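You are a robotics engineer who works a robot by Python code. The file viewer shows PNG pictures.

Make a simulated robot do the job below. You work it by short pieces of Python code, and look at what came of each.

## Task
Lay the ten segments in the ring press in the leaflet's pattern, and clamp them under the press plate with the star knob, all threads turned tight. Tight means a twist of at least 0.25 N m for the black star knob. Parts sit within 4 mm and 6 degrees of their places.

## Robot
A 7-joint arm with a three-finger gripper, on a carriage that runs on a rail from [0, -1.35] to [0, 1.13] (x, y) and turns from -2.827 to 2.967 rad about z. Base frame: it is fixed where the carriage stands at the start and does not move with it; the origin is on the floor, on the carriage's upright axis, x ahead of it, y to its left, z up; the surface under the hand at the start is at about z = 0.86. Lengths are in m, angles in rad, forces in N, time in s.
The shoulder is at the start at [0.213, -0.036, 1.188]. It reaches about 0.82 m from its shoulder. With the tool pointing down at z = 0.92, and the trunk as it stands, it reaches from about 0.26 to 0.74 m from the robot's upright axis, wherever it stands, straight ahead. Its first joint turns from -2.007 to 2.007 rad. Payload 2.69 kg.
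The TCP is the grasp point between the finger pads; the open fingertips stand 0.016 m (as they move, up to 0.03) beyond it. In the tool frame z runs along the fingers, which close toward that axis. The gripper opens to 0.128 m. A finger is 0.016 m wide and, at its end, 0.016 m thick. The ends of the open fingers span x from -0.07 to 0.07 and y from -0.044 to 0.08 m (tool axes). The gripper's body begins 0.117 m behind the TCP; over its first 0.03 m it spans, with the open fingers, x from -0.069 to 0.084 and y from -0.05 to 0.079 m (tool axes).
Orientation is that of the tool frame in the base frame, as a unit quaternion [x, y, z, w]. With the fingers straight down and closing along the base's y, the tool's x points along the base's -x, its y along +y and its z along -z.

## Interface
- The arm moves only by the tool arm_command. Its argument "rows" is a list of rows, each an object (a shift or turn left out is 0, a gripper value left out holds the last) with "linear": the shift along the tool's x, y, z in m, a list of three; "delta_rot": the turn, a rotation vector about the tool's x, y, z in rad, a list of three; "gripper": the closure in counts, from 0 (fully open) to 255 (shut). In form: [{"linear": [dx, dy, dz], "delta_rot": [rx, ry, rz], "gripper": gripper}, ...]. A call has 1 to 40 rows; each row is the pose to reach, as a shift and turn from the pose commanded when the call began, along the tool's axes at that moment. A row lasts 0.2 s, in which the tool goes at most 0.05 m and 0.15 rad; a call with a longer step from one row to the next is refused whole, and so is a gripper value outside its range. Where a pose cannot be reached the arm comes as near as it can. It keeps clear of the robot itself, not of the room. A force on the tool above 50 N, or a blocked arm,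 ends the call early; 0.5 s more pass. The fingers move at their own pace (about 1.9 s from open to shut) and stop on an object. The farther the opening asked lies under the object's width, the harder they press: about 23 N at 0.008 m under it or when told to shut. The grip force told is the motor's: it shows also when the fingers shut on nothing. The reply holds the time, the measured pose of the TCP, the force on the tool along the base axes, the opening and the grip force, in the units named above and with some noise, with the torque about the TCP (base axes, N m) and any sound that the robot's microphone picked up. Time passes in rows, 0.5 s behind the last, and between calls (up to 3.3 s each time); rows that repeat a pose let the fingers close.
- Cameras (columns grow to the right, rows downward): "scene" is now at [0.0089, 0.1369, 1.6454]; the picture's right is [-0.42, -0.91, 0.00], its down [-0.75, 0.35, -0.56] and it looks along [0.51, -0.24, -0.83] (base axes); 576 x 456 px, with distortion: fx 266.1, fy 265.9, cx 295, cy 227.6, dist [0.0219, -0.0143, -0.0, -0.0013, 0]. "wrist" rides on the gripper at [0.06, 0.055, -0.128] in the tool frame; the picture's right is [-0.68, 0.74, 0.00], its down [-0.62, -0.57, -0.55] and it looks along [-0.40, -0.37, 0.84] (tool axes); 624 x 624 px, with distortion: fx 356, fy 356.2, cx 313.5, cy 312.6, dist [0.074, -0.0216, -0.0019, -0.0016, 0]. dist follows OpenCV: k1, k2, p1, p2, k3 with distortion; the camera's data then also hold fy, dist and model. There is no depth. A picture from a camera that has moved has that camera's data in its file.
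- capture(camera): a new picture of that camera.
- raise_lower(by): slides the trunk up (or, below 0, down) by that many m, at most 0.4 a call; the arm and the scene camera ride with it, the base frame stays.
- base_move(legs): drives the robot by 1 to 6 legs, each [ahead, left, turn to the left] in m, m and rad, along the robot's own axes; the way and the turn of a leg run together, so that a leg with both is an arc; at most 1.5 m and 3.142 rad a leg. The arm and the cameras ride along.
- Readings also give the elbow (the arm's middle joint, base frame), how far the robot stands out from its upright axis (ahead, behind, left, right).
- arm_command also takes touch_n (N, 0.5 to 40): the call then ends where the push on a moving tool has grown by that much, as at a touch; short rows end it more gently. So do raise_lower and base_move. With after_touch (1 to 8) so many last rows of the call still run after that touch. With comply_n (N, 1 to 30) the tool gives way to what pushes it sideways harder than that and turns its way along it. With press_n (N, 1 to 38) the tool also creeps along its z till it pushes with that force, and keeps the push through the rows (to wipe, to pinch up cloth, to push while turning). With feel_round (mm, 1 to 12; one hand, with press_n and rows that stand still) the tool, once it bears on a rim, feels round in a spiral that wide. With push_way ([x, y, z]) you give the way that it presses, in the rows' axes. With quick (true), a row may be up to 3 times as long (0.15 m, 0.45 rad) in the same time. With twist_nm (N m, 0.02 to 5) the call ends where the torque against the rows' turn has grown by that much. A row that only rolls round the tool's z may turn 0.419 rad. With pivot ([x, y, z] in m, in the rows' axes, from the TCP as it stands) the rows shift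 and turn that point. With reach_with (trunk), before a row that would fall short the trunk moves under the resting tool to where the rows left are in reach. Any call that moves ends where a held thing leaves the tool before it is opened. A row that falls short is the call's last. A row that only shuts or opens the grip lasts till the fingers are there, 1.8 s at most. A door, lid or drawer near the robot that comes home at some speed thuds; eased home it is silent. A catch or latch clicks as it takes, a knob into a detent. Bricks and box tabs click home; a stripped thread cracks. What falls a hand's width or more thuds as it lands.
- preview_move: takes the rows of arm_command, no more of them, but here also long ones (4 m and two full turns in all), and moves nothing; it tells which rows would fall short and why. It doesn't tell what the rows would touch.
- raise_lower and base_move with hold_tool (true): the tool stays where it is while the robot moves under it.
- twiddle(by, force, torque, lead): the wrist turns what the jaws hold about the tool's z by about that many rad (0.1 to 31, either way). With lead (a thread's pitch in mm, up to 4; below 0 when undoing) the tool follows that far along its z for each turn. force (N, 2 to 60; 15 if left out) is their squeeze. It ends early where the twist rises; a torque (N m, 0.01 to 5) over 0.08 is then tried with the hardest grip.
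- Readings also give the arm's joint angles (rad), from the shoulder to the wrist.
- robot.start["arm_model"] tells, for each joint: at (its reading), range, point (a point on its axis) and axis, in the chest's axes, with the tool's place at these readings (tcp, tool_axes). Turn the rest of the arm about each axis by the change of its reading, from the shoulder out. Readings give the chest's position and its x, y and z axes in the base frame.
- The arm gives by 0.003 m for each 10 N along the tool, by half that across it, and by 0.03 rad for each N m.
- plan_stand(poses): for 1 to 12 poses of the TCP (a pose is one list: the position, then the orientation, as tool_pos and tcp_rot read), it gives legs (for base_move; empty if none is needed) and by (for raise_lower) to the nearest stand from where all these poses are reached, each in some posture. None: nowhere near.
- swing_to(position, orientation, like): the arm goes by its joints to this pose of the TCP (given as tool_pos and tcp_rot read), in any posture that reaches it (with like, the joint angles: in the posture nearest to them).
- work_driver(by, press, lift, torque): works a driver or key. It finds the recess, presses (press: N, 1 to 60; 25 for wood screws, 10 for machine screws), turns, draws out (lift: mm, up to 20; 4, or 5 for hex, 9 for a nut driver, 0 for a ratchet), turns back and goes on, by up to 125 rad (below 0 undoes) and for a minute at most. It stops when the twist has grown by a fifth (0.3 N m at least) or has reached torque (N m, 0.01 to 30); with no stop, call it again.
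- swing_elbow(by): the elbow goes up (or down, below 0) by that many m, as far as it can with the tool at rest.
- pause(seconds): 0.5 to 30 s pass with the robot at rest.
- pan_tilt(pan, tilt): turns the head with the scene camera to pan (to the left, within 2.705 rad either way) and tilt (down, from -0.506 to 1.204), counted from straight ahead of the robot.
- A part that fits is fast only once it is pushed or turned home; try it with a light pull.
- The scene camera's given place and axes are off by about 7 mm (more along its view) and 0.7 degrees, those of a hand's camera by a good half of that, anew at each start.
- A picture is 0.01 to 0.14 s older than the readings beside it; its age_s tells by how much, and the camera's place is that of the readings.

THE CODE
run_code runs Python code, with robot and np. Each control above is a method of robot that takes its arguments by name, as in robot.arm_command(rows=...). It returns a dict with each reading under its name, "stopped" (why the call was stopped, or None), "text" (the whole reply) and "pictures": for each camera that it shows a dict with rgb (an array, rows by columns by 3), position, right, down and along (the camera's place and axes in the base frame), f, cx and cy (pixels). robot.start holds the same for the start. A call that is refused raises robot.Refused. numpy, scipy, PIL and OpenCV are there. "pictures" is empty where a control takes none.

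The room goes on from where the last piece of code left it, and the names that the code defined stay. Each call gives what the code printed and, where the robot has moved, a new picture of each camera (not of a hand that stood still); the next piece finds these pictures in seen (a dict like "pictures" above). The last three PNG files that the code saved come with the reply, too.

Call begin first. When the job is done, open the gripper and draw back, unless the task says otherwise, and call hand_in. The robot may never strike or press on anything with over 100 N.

Request:
begin()

```text
The code runs in /workdir/runs/start0.
t: 0.0
tool_pos: [0.4782, -0.089, 1.244]
tcp_rot: [0.0, 1.0, 0.0, 0.0]
wrist_force: [-1.0, 0.4, 0.0]
torque: [-0.02, 0.01, 0.0]
grip_width: 0.1279
finger_force: 0.0
joint angles: [0.229, -0.035, 0.005, 1.593, -0.597, 1.871, -0.789]
elbow: [0.2469, -0.0444, 1.4936]
trunk travel left (down, up): [-0.825, 0.165]
robot x, y, heading: [-0.0014, 0.003, -0.006]
stands out: [0.559, 0.218, 1.34, 1.56]
chest position: [0.0004, 0.0, 1.2078]
chest axes: [[1.0, 0.0, 0.0], [0.0, 1.0, 0.0], [0.0, 0.0, 1.0]]
head pan, tilt: [-0.433, 0.974]
at 0 s; pictures: scene, wrist
```

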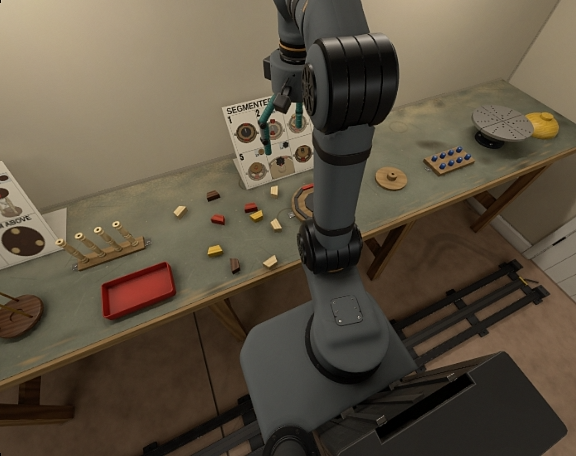

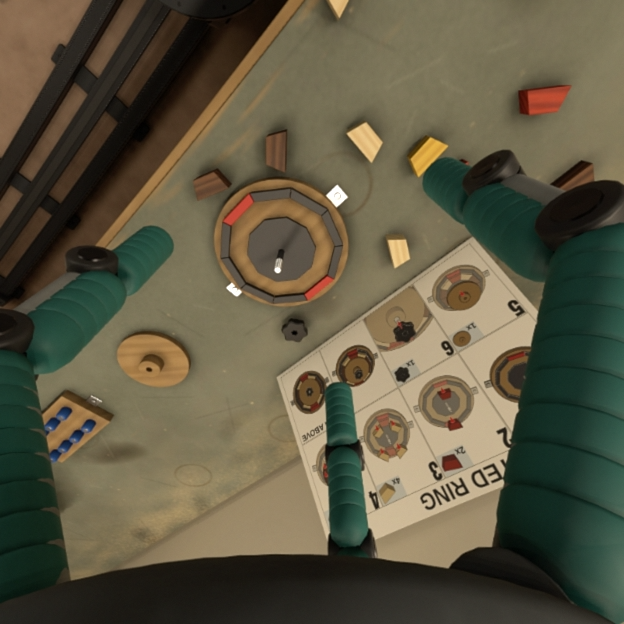

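```python
import cv2, json
from PIL import Image
for k,v in robot.start.items():
    if k!='pictures': print(k, v)
for c,p in robot.start['pictures'].items():
    print(c,{k:v for k,v in p.items() if k!='rgb'})
p=robot.start['pictures']
Image.fromarray(p['wrist']['rgb']).resize((1560,1560),Image.LANCZOS).rotate(180).save('w0.png')
Image.fromarray(p['scene']['rgb']).resize((1728,1368),Image.LANCZOS).save('s0.png')
print([m for m in dir(robot) if not m.startswith('_')])
```

```text
stopped None
text t: 0.0
tool_pos: [0.4782, -0.089, 1.244]
tcp_rot: [0.0, 1.0, 0.0, 0.0]
wrist_force: [-1.0, 0.4, 0.0]
torque: [-0.02, 0.01, 0.0]
grip_width: 0.1279
finger_force: 0.0
joint angles: [0.229, -0.035, 0.005, 1.593, -0.597, 1.871, -0.789]
elbow: [0.2469, -0.0444, 1.4936]
trunk travel left (down, up): [-0.825, 0.165]
robot x, y, heading: [-0.0014, 0.003, -0.006]
stands out: [0.559, 0.218, 1.34, 1.56]
chest position: [0.0004, 0.0, 1.2078]
chest axes: [[1.0, 0.0, 0.0], [0.0, 1.0, 0.0], [0.0, 0.0, 1.0]]
head pan, tilt: [-0.433, 0.974]
t 0.0
tool_pos [0.4782, -0.089, 1.244]
tcp_rot [0.0, 1.0, 0.0, 0.0]
wrist_force [-1.0, 0.4, 0.0]
torque [-0.02, 0.01, 0.0]
grip_width 0.1279
finger_force 0.0
joint angles [0.229, -0.035, 0.005, 1.593, -0.597, 1.871, -0.789]
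elbow [0.2469, -0.0444, 1.4936]
trunk travel left (down, up) [-0.825, 0.165]
robot x, y, heading [-0.0014, 0.003, -0.006]
stands out [0.559, 0.218, 1.34, 1.56]
chest position [0.0004, 0.0, 1.2078]
chest axes [[1.0, 0.0, 0.0], [0.0, 1.0, 0.0], [0.0, 0.0, 1.0]]
head pan, tilt [-0.433, 0.974]
arm_model {'at': [0.22811, -0.03491, 0.00611, 1.59314, -0.5962, 1.87117, -0.78924], 'range': [[-1.95477, 1.95477], [-2.35619, 2.35619], [-0.31416, 2.70526], [0.03491, 2.56563], [-2.86234, 2.86234], [-2.86234, 2.86234], [-3.00197, 3.00197]], 'point': [[0.06, 0.0, -0.1], [0.2129, -0.0355, -0.02], [0.2129, -0.0355, 0.0], [0.2491, -0.0426, 0.287], [0.3232, -0.0571, 0.32], [0.4787, -0.0875, 0.3155], [0.4787, -0.0875, 0.2455]], 'axis': [[0.0, 0.0, -1.0], [0.0, 0.0, -1.0], [0.192, 0.9814, 0.0], [0.192, 0.9814, 0.0], [0.981, -0.1919, -0.0283], [0.6147, 0.6099, -0.5002], [-0.0001, 0.0, -1.0]], 'slides': [False, False, False, False, False, False, False], 'tcp': [0.4787, -0.0875, 0.0355], 'tool_axes': [[-1.0, 0.0001, 0.0001], [0.0001, 1.0, 0.0], [-0.0001, 0.0, -1.0]]}
scene {'position': array([0.0089, 0.1369, 1.6454]), 'right': array([-0.4191, -0.9079,  0.    ]), 'down': array([-0.7508,  0.3466, -0.5623]), 'along': array([ 0.5105, -0.2357, -0.8269]), 'f': 266.1, 'cx': 295.0, 'cy': 227.6, 'fy': 265.9, 'dist': array([ 0.0219, -0.0143, -0.    , -0.0013,  0.    ]), 'model': 'radial', 'age_s': 0.054}
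wrist {'position': array([ 0.4207, -0.0324,  1.3721]), 'right': array([ 0.6774,  0.7356, -0.0009]), 'down': array([ 0.6149, -0.5656,  0.5495]), 'along': array([ 0.4038, -0.3727, -0.8355]), 'f': 356.0, 'cx': 313.5, 'cy': 312.6, 'fy': 356.2, 'dist': array([ 0.074 , -0.0216, -0.0019, -0.0016,  0.    ]), 'model': 'radial', 'age_s': 0.031}
['Refused', 'start']
at 0 s; pictures: w0.png, s0.png
```

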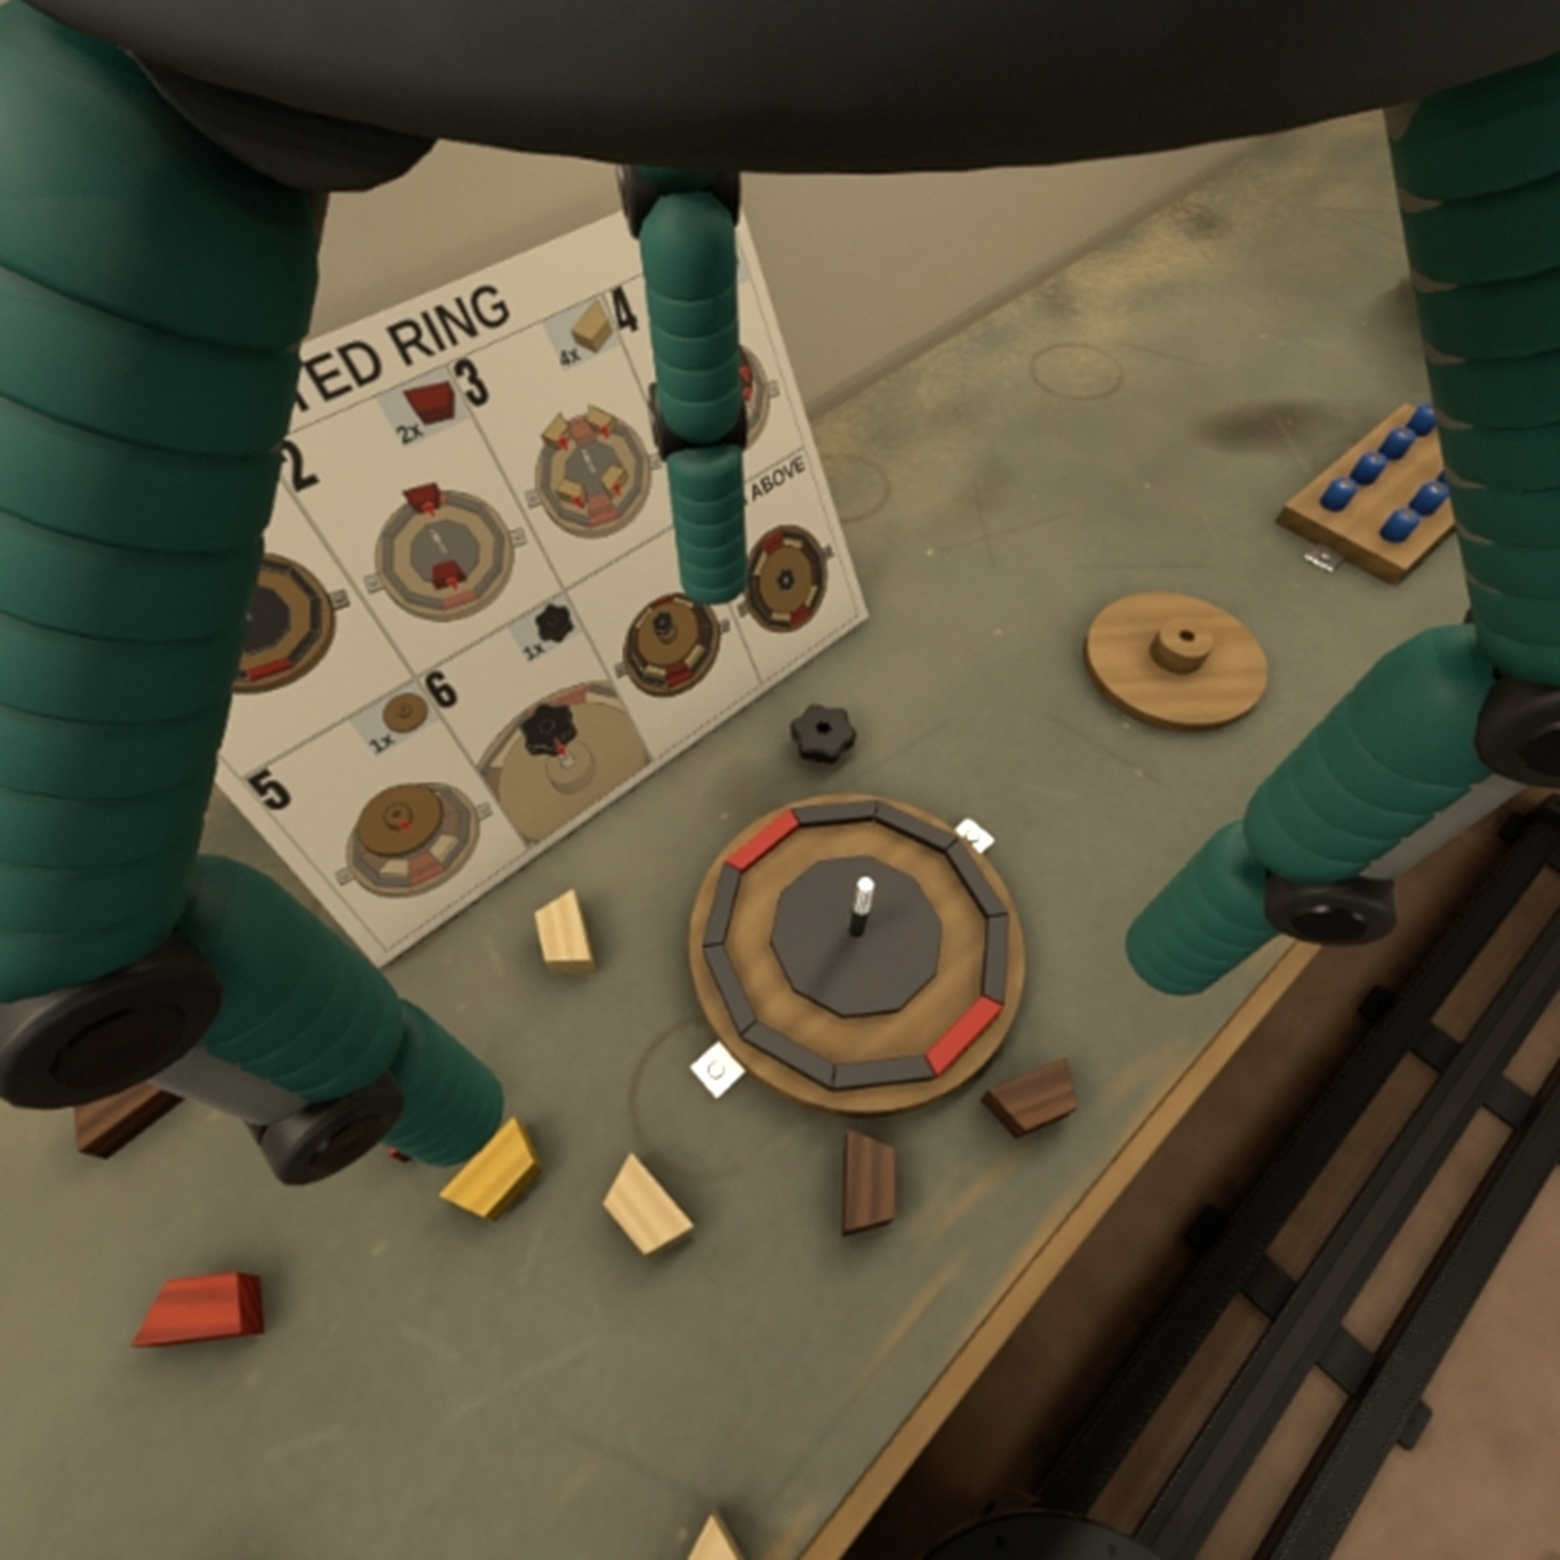

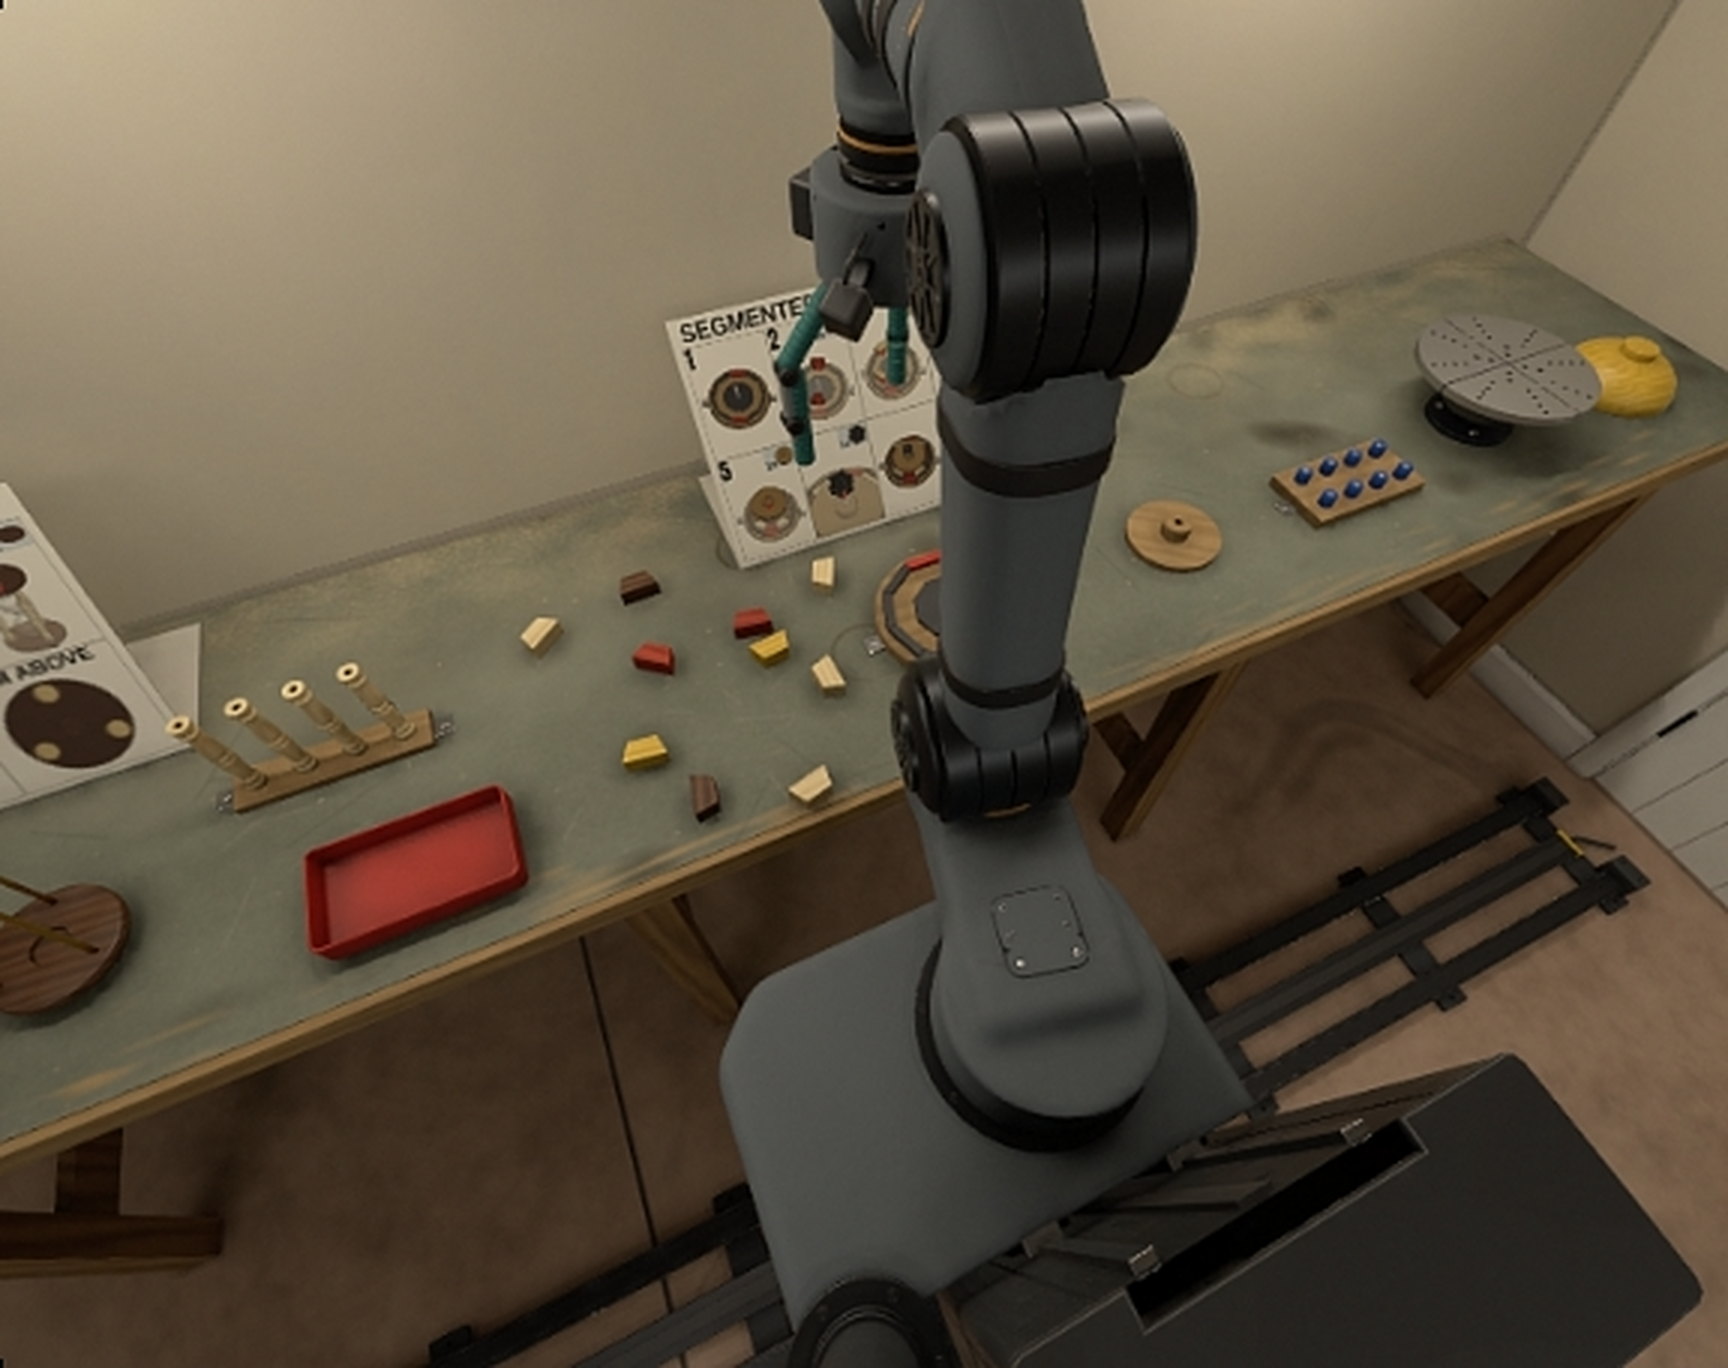

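```python
from scipy.spatial.transform import Rotation as Rot
from PIL import ImageDraw
np.set_printoptions(precision=4,suppress=True,linewidth=160)
def camR(p): return np.array([p['right'],p['down'],p['along']],float)
def camK(p): return np.array([[p['f'],0,p['cx']],[0,p.get('fy',p['f']),p['cy']],[0,0,1.]])
def proj(p,X):
    X=np.asarray(X,float); sh=X.shape
    c=(X.reshape(-1,3)-p['position'])@camR(p).T
    x=c[:,0]/c[:,2]; y=c[:,1]/c[:,2]
    k1,k2,p1,p2,k3=p['dist']; r2=x*x+y*y
    r2c=np.minimum(r2,2.5)
    g=1+k1*r2c+k2*r2c**2+k3*r2c**3
    xd=x*g+2*p1*x*y+p2*(r2+2*x*x); yd=y*g+p1*(r2+2*y*y)+2*p2*x*y
    uv=np.stack([p['f']*xd+p['cx'],p['fy']*yd+p['cy']],1)
    uv[c[:,2]<=0.005]=-1e4
    return uv.reshape(sh[:-1]+(2,))
def ray(p,uv):
    uv=np.asarray(uv,float).reshape(-1,1,2)
    n=cv2.undistortPoints(uv,camK(p),np.asarray(p['dist'],float)).reshape(-1,2)
    d=np.c_[n,np.ones(len(n))]@camR(p)
    return d/np.linalg.norm(d,axis=1,keepdims=True)
def onz(p,uv,z):
    d=ray(p,uv); t=(z-p['position'][2])/d[:,2]
    return p['position']+d*t[:,None]
def ortho(p,c,z,hx,hy=None,res=0.0005,grid=None):
    # picture up = +x, picture left = +y
    hy=hy or hx
    xs=np.arange(hx,-hx,-res)+c[0]; ys=np.arange(hy,-hy,-res)+c[1]
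    X=np.stack(list(np.meshgrid(xs,ys,indexing='ij'))+[np.full((len(xs),len(ys)),z)],-1)
    uv=proj(p,X).astype(np.float32)
    im=cv2.remap(p['rgb'],uv[...,0],uv[...,1],cv2.INTER_CUBIC)
    if grid:
        im=im.copy()
        for x in np.arange(np.ceil(xs[-1]/grid),np.floor(xs[0]/grid)+1)*grid:
            r=int(round((xs[0]-x)/res)); 
            if r<len(xs): im[r]=(im[r]*0.6+np.array([0,255,255])*0.4)
            cv2.putText(im,'%.3f'%x,(2,r-2),0,0.45,(255,255,0),1)
        for y in np.arange(np.ceil(ys[-1]/grid),np.floor(ys[0]/grid)+1)*grid:
            r=int(round((ys[0]-y)/res)); 
            if r<len(ys): im[:,r]=(im[:,r]*0.6+np.array([0,255,255])*0.4)
            cv2.putText(im,'%.3f'%y,(r+2,12),0,0.45,(255,255,0),1)
    return im
def save(im,n): Image.fromarray(np.asarray(im)).save(n)
p=robot.start['pictures']
save(ortho(p['wrist'],[0.55,-0.03],0.875,0.25,0.38,0.0005,0.05),'o1.png')
save(ortho(p['scene'],[0.55,0.0],0.875,0.3,0.5,0.0007,0.1),'o2.png')
```

```text
at 0 s; pictures: o1.png, o2.png
```

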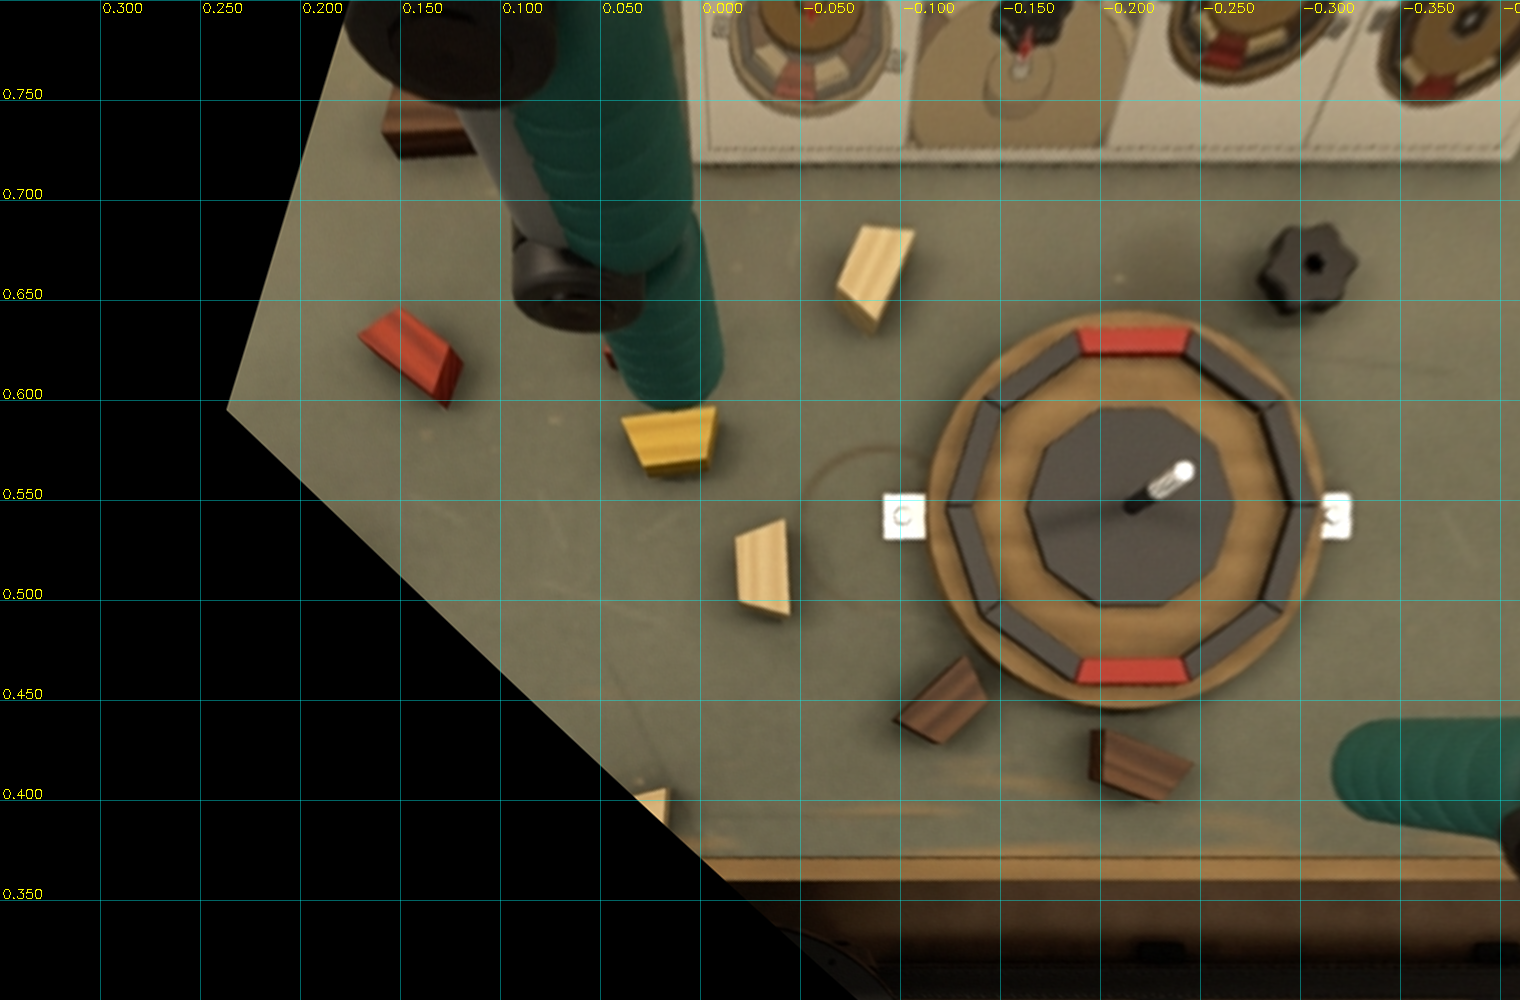

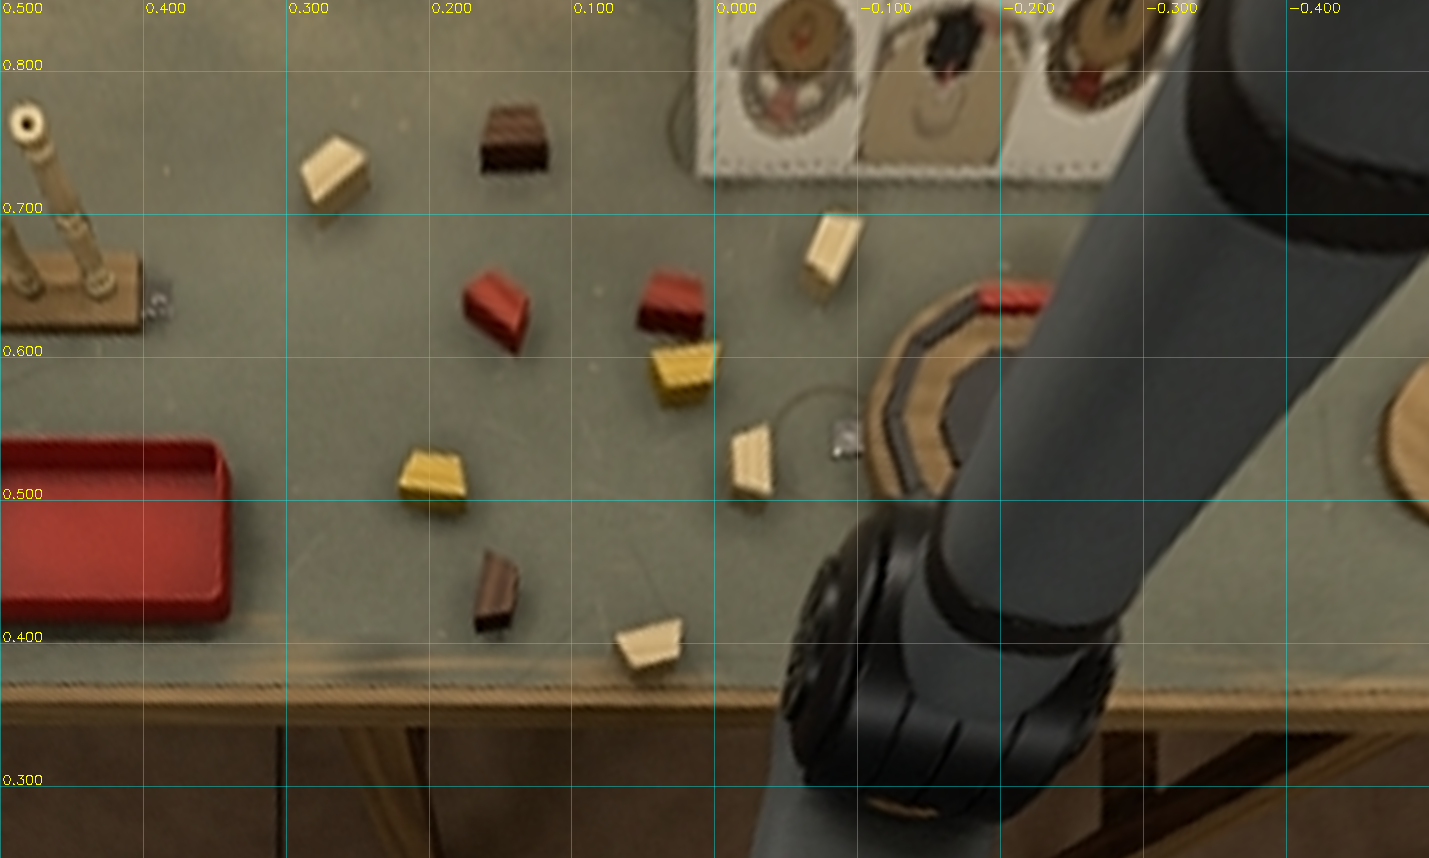

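```python
R0=np.diag([-1.,1,-1])
def Rz(a): return Rot.from_euler('z',a,degrees=True).as_matrix()
def Rx(a): return Rot.from_euler('x',a,degrees=True).as_matrix()
def Ry(a): return Rot.from_euler('y',a,degrees=True).as_matrix()
def down(psi): return Rz(psi)@R0
S={'p':np.array(robot.start['tool_pos']),'R':Rot.from_quat(robot.start['tcp_rot']).as_matrix(),'last':robot.start,'g':0}
def meas(r=None):
    r=r or S['last']
    return np.array(r['tool_pos']),Rot.from_quat(r['tcp_rot']).as_matrix()
def yaw(R): 
    M=R@R0.T; return np.degrees(np.arctan2(M[1,0]-M[0,1],M[0,0]+M[1,1]))
def brief(r,tag=''):
    p,R=meas(r)
    print(tag,'t=%.0f'%r['t'],'p',p,'yaw %.1f'%yaw(R),'z',R[:,2].round(3),'F',r['wrist_force'],'T',r['torque'],'w',r['grip_width'],'ff',r['finger_force'],'stop:',r['stopped'])
    ex=[l for l in r['text'].split('\n') if not any(l.startswith(k) for k in ('t:','tool_pos','tcp_rot','wrist_force','torque:','grip_width','finger_force','joint angles','elbow','trunk travel','robot x','stands out','chest ','head pan'))]
    if ex: print('   ',ex)
def mkrows(way,step=0.03,rstep=0.12,hold=0,g=None):
    p0,Ra=S['p'],S['R']; rows=[]; pp,RR=p0,Ra
    for p1,R1 in way:
        p1=np.asarray(p1,float)
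        rv=Rot.from_matrix(RR.T@R1).as_rotvec()
        n=max(1,int(np.ceil(max(np.linalg.norm(p1-pp)/step,np.linalg.norm(rv)/rstep)-1e-9)))
        for i in range(1,n+1):
            pi=pp+(p1-pp)*i/n; Ri=RR@Rot.from_rotvec(rv*i/n).as_matrix()
            rows.append((pi,Ri))
        pp,RR=p1,R1
    rows+= [rows[-1]]*hold
    return rows
def rel(rows,g=None):
    p0,Ra=S['p'],S['R']; out=[]
    for pi,Ri in rows:
        d={'linear':(Ra.T@(pi-p0)).tolist(),'delta_rot':Rot.from_matrix(Ra.T@Ri).as_rotvec().tolist()}
        if g is not None: d['gripper']=g
        out.append(d)
    return out
def go(p=None,R=None,step=0.03,rstep=0.12,hold=0,g=None,way=None,quiet=False,**kw):
    if way is None: way=[(S['p'] if p is None else p,S['R'] if R is None else R)]
    rows=mkrows(way,step,rstep,hold)
    while rows:
        n=min(40,len(rows))
        while n>1 and Rot.from_matrix(S['R'].T@rows[n-1][1]).magnitude()>2.8: n-=1
        ch,rows=rows[:n],rows[n:]
        r=robot.arm_command(rows=rel(ch,g),**kw); S['last']=r
        if g is not None: S['g']=g
        pm,Rm=meas(r)
        if r['stopped'] or np.linalg.norm(pm-ch[-1][0])>0.006:
            S['p'],S['R']=pm,Rm
            brief(r,'!!'); return r
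        S['p'],S['R']=ch[-1]
    if not quiet: brief(r)
    return r
def preview(way):
    r=robot.preview_move(rows=rel([(np.asarray(p,float),R) for p,R in way])); return r['text']
PICS=[]
def cap(c='wrist'):
    r=robot.capture(camera=c); p=r['pictures'][c]; 
    if 'tool_pos' in r: S['last']=r
    p['tp'],p['tR']=meas(); p['cp'],p['cR']=S['p'].copy(),S['R'].copy(); p['cam']=c; p['w']=S['last']['grip_width']; p['q']=S['last']['joint angles']
    PICS.append(p); return p
Rv=Ry(-25)@down(42.7)
print(Rv[:,2])
print(preview([([0.55,-0.2,1.15],Rv)]))
```

```text
[ 0.4226  0.     -0.9063]
every row is in reach
at 0 s; pictures: scene, wrist
```

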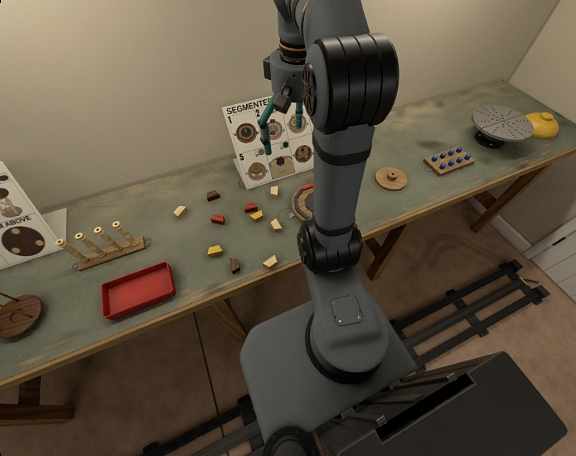

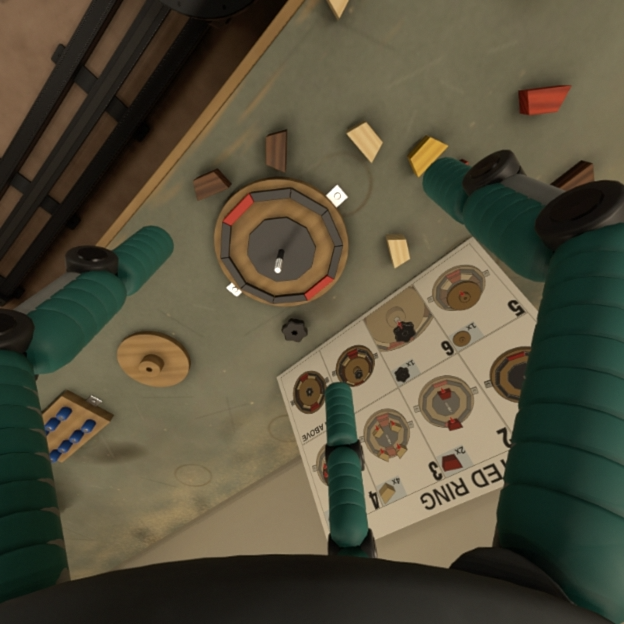

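```python
r=go([0.58,-0.2,1.12],Rv)
print(r['joint angles'])
p=cap()
Image.fromarray(p['rgb']).resize((1560,1560),Image.LANCZOS).rotate(180).save('w0.png')
```

```text
t=2 p [ 0.5802 -0.1989  1.1193] yaw 42.6 z [ 0.42  -0.002 -0.908] F [0.6, 0.3, 1.1] T [-0.02, 0.0, -0.01] w 0.1279 ff 0.1 stop: None
    ["joints allow a turn about the tool's z of: [5.061, -1.745]"]
[0.593, -0.206, 0.182, 2.03, 0.15, 0.632, -1.529]
at 2 s; pictures: scene, wrist, w0.png
```

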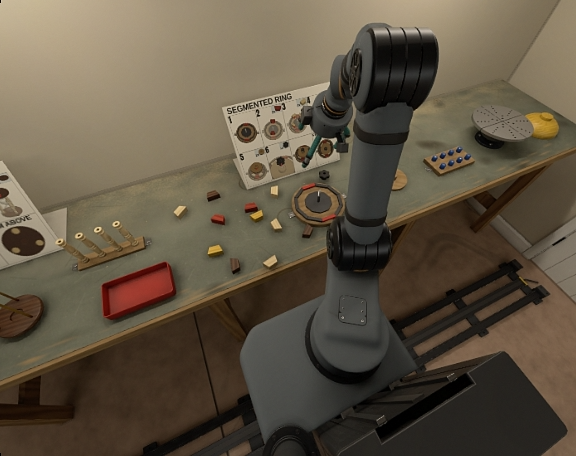

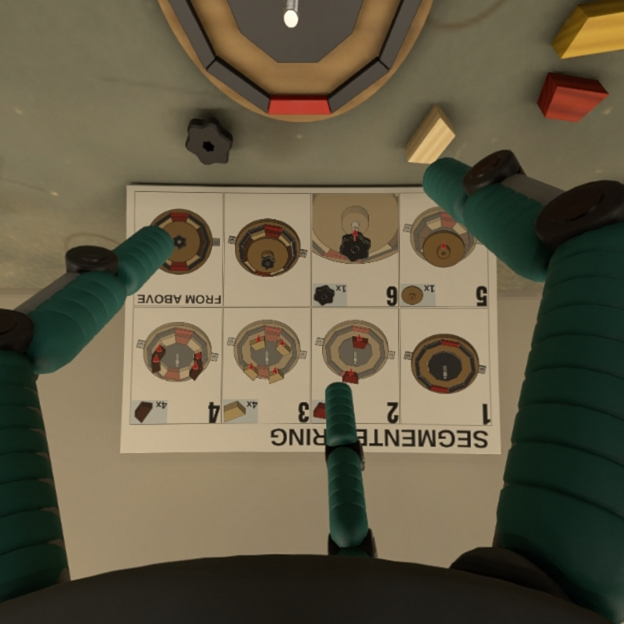

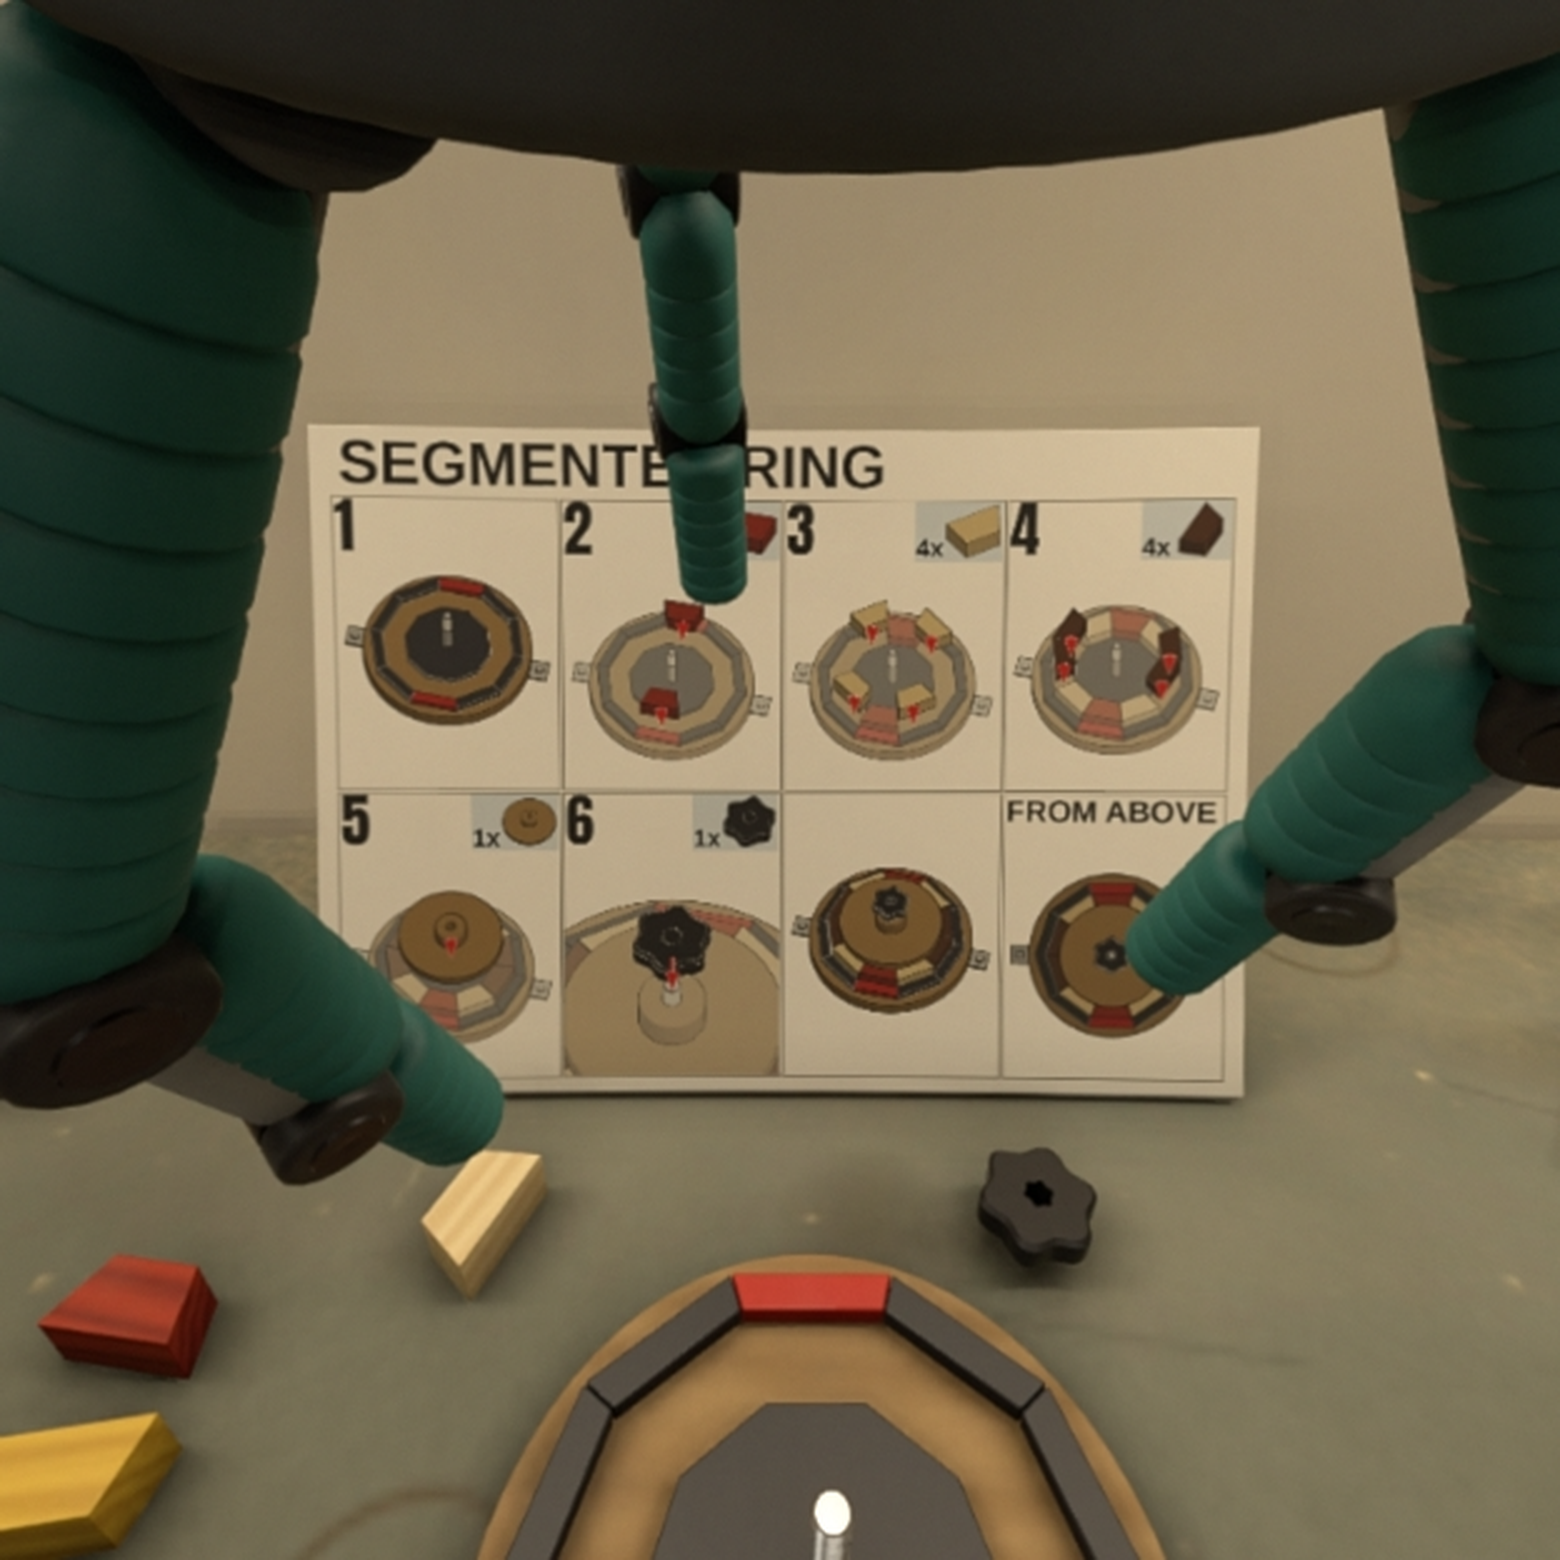

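```python
def tri(obs):
    A=np.zeros((3,3)); b=np.zeros(3)
    for p,uv in obs:
        d=ray(p,uv)[0]; M=np.eye(3)-np.outer(d,d); A+=M; b+=M@p['position']
    X=np.linalg.solve(A,b)
    return X,[np.round(proj(p,X)-uv,1).tolist() for p,uv in obs]
print(tri([(p,(500.5,453.5)),(robot.start['pictures']['scene'],(222,107))]))
print(tri([(p,(126.5,185)),(robot.start['pictures']['wrist'],(276.5,376.5))]))
print(p['position'],p['along'])
r=go([0.66,-0.30,1.04],Rv)
p=cap()
Image.fromarray(p['rgb']).resize((1560,1560),Image.LANCZOS).rotate(180).save('w0.png')
```

```text
(array([0.8767, 0.0078, 1.1261]), [[-1.1, 2.2], [-0.1, 0.8]])
(array([ 0.7149, -0.3971,  0.8823]), [[-0.4, 0.5], [0.1, -0.4]])
[ 0.4535 -0.1975  1.2031] [ 0.8503  0.0013 -0.5264]
 t=4 p [ 0.6603 -0.2988  1.0393] yaw 42.5 z [ 0.421  0.005 -0.907] F [0.2, 0.1, -0.1] T [-0.01, -0.01, 0.02] w 0.1279 ff 0.0 stop: None
    ["joints allow a turn about the tool's z of: [4.887, -1.571]"]
at 4 s; pictures: scene, wrist, w0.png
```

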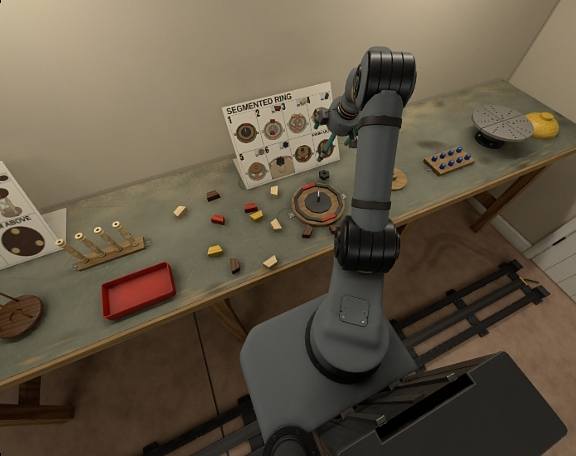

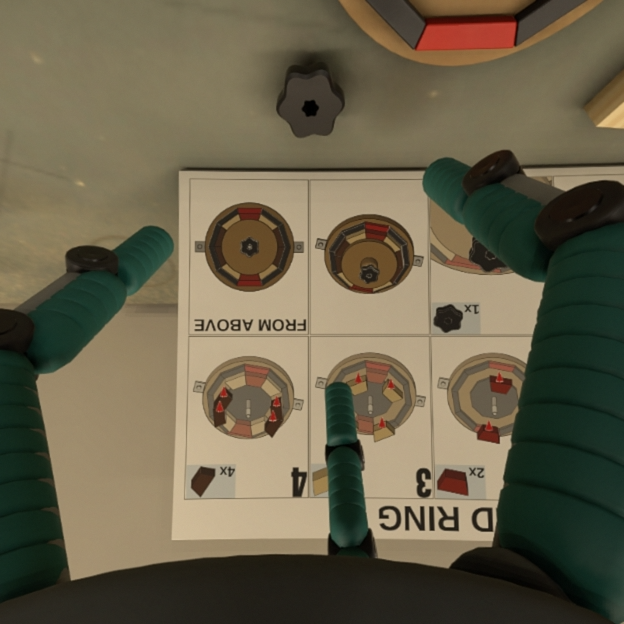

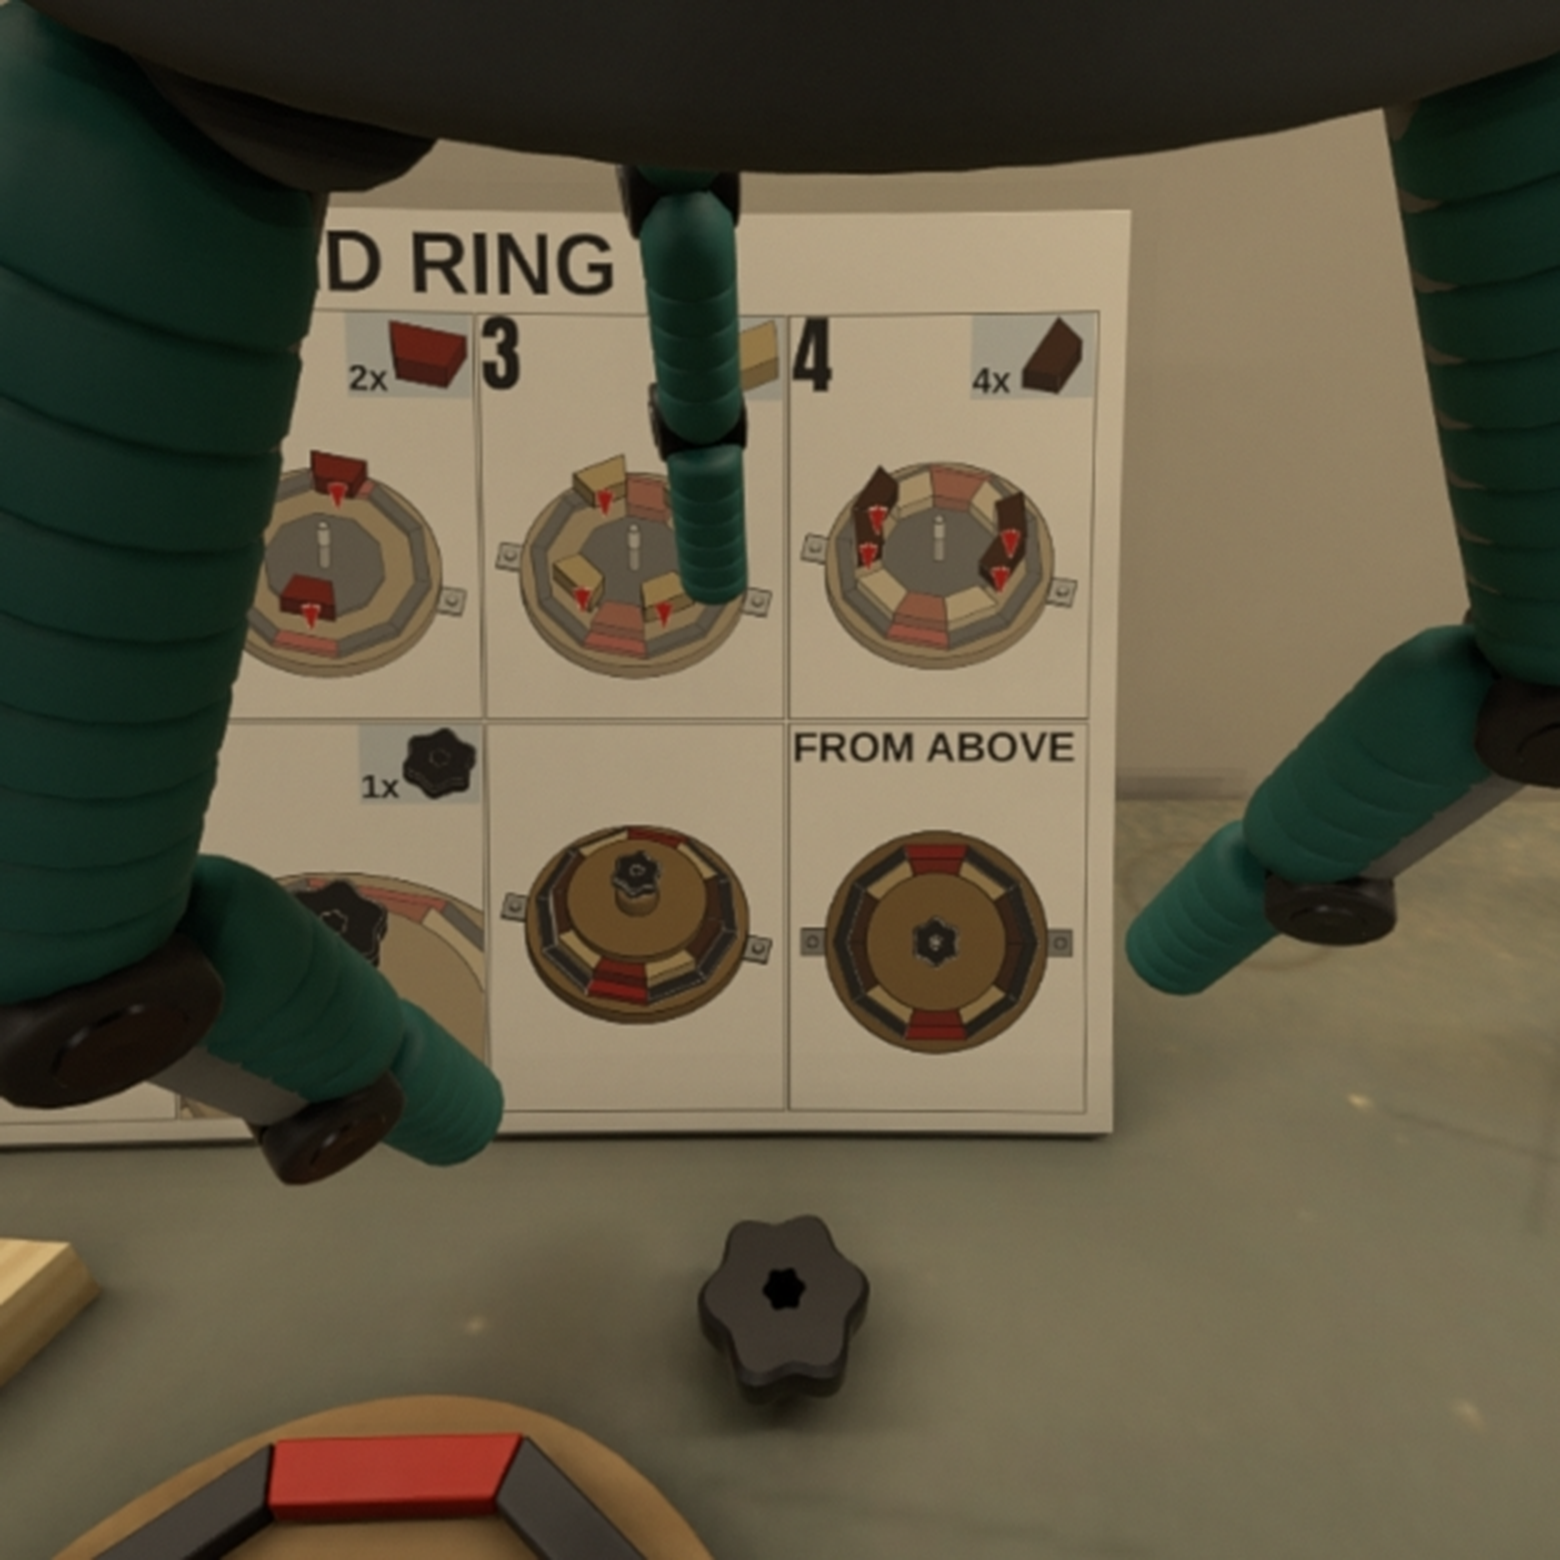

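```python
go([0.55,-0.21,1.06],down(42.7))
def capavg(n=6):
    ps=[];Rs=[];ims=[];qs=[]
    for i in range(n):
        r=robot.capture(camera='wrist'); S['last']=r; a,b=meas(r); ps.append(a);Rs.append(b); ims.append(r['pictures']['wrist']['rgb'].astype(np.float32)); qs.append(r['joint angles'])
    p=r['pictures']['wrist']; p['rgb']=np.clip(np.mean(ims,0)+0.5,0,255).astype(np.uint8)
    p['tp']=np.mean(ps,0); p['tR']=Rot.from_matrix(np.array(Rs)).mean().as_matrix(); p['cp'],p['cR']=S['p'].copy(),S['R'].copy(); p['q']=np.mean(qs,0); p['w']=r['grip_width']; p['cam']='wrist'
    p['sd']=(np.std(ps,0),np.std([Rot.from_matrix(x@p['tR'].T).as_rotvec() for x in Rs],0),np.std(qs,0))
    p['raw']={k:np.array(p[k]) for k in('position','right','down','along')}; p['rawt']=(a,b); p['chest']=r['chest position']
    PICS.append(p); return p
p=capavg(8)
print(p['sd'],p['tp']-p['cp'],Rot.from_matrix(p['tR']@p['cR'].T).as_rotvec()); print(S['last']['text'])
print(p['rawt'][1].T@(p['position']-p['rawt'][0]), p['rawt'][1].T@camR(p).T)
for q in PICS[:2]: print(q['tR'].T@(q['position']-q['tp']), (q['tR'].T@camR(q).T).ravel())
```

```text
t=5 p [ 0.5492 -0.2098  1.0588] yaw 42.6 z [ 0.005 -0.007 -1.   ] F [0.0, 0.1, 1.2] T [0.04, -0.01, 0.02] w 0.1279 ff 0.1 stop: None
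    ["joints allow a turn about the tool's z of: [4.712, -1.571]"]
Traceback (most recent call last):
  File "code6", line 12, in <module>
    p=capavg(8)
  File "code6", line 6, in capavg
    r=robot.capture(camera='wrist'); S['last']=r; a,b=meas(r); ps.append(a);Rs.append(b); ims.append(r['pictures']['wrist']['rgb'].astype(np.float32)); qs.append(r['joint angles'])
                                                      ~~~~^^^
  File "code3", line 10, in meas
    return np.array(r['tool_pos']),Rot.from_quat(r['tcp_rot']).as_matrix()
                    ~^^^^^^^^^^^^
KeyError: 'tool_pos'
at 5 s; pictures: scene, wrist
```

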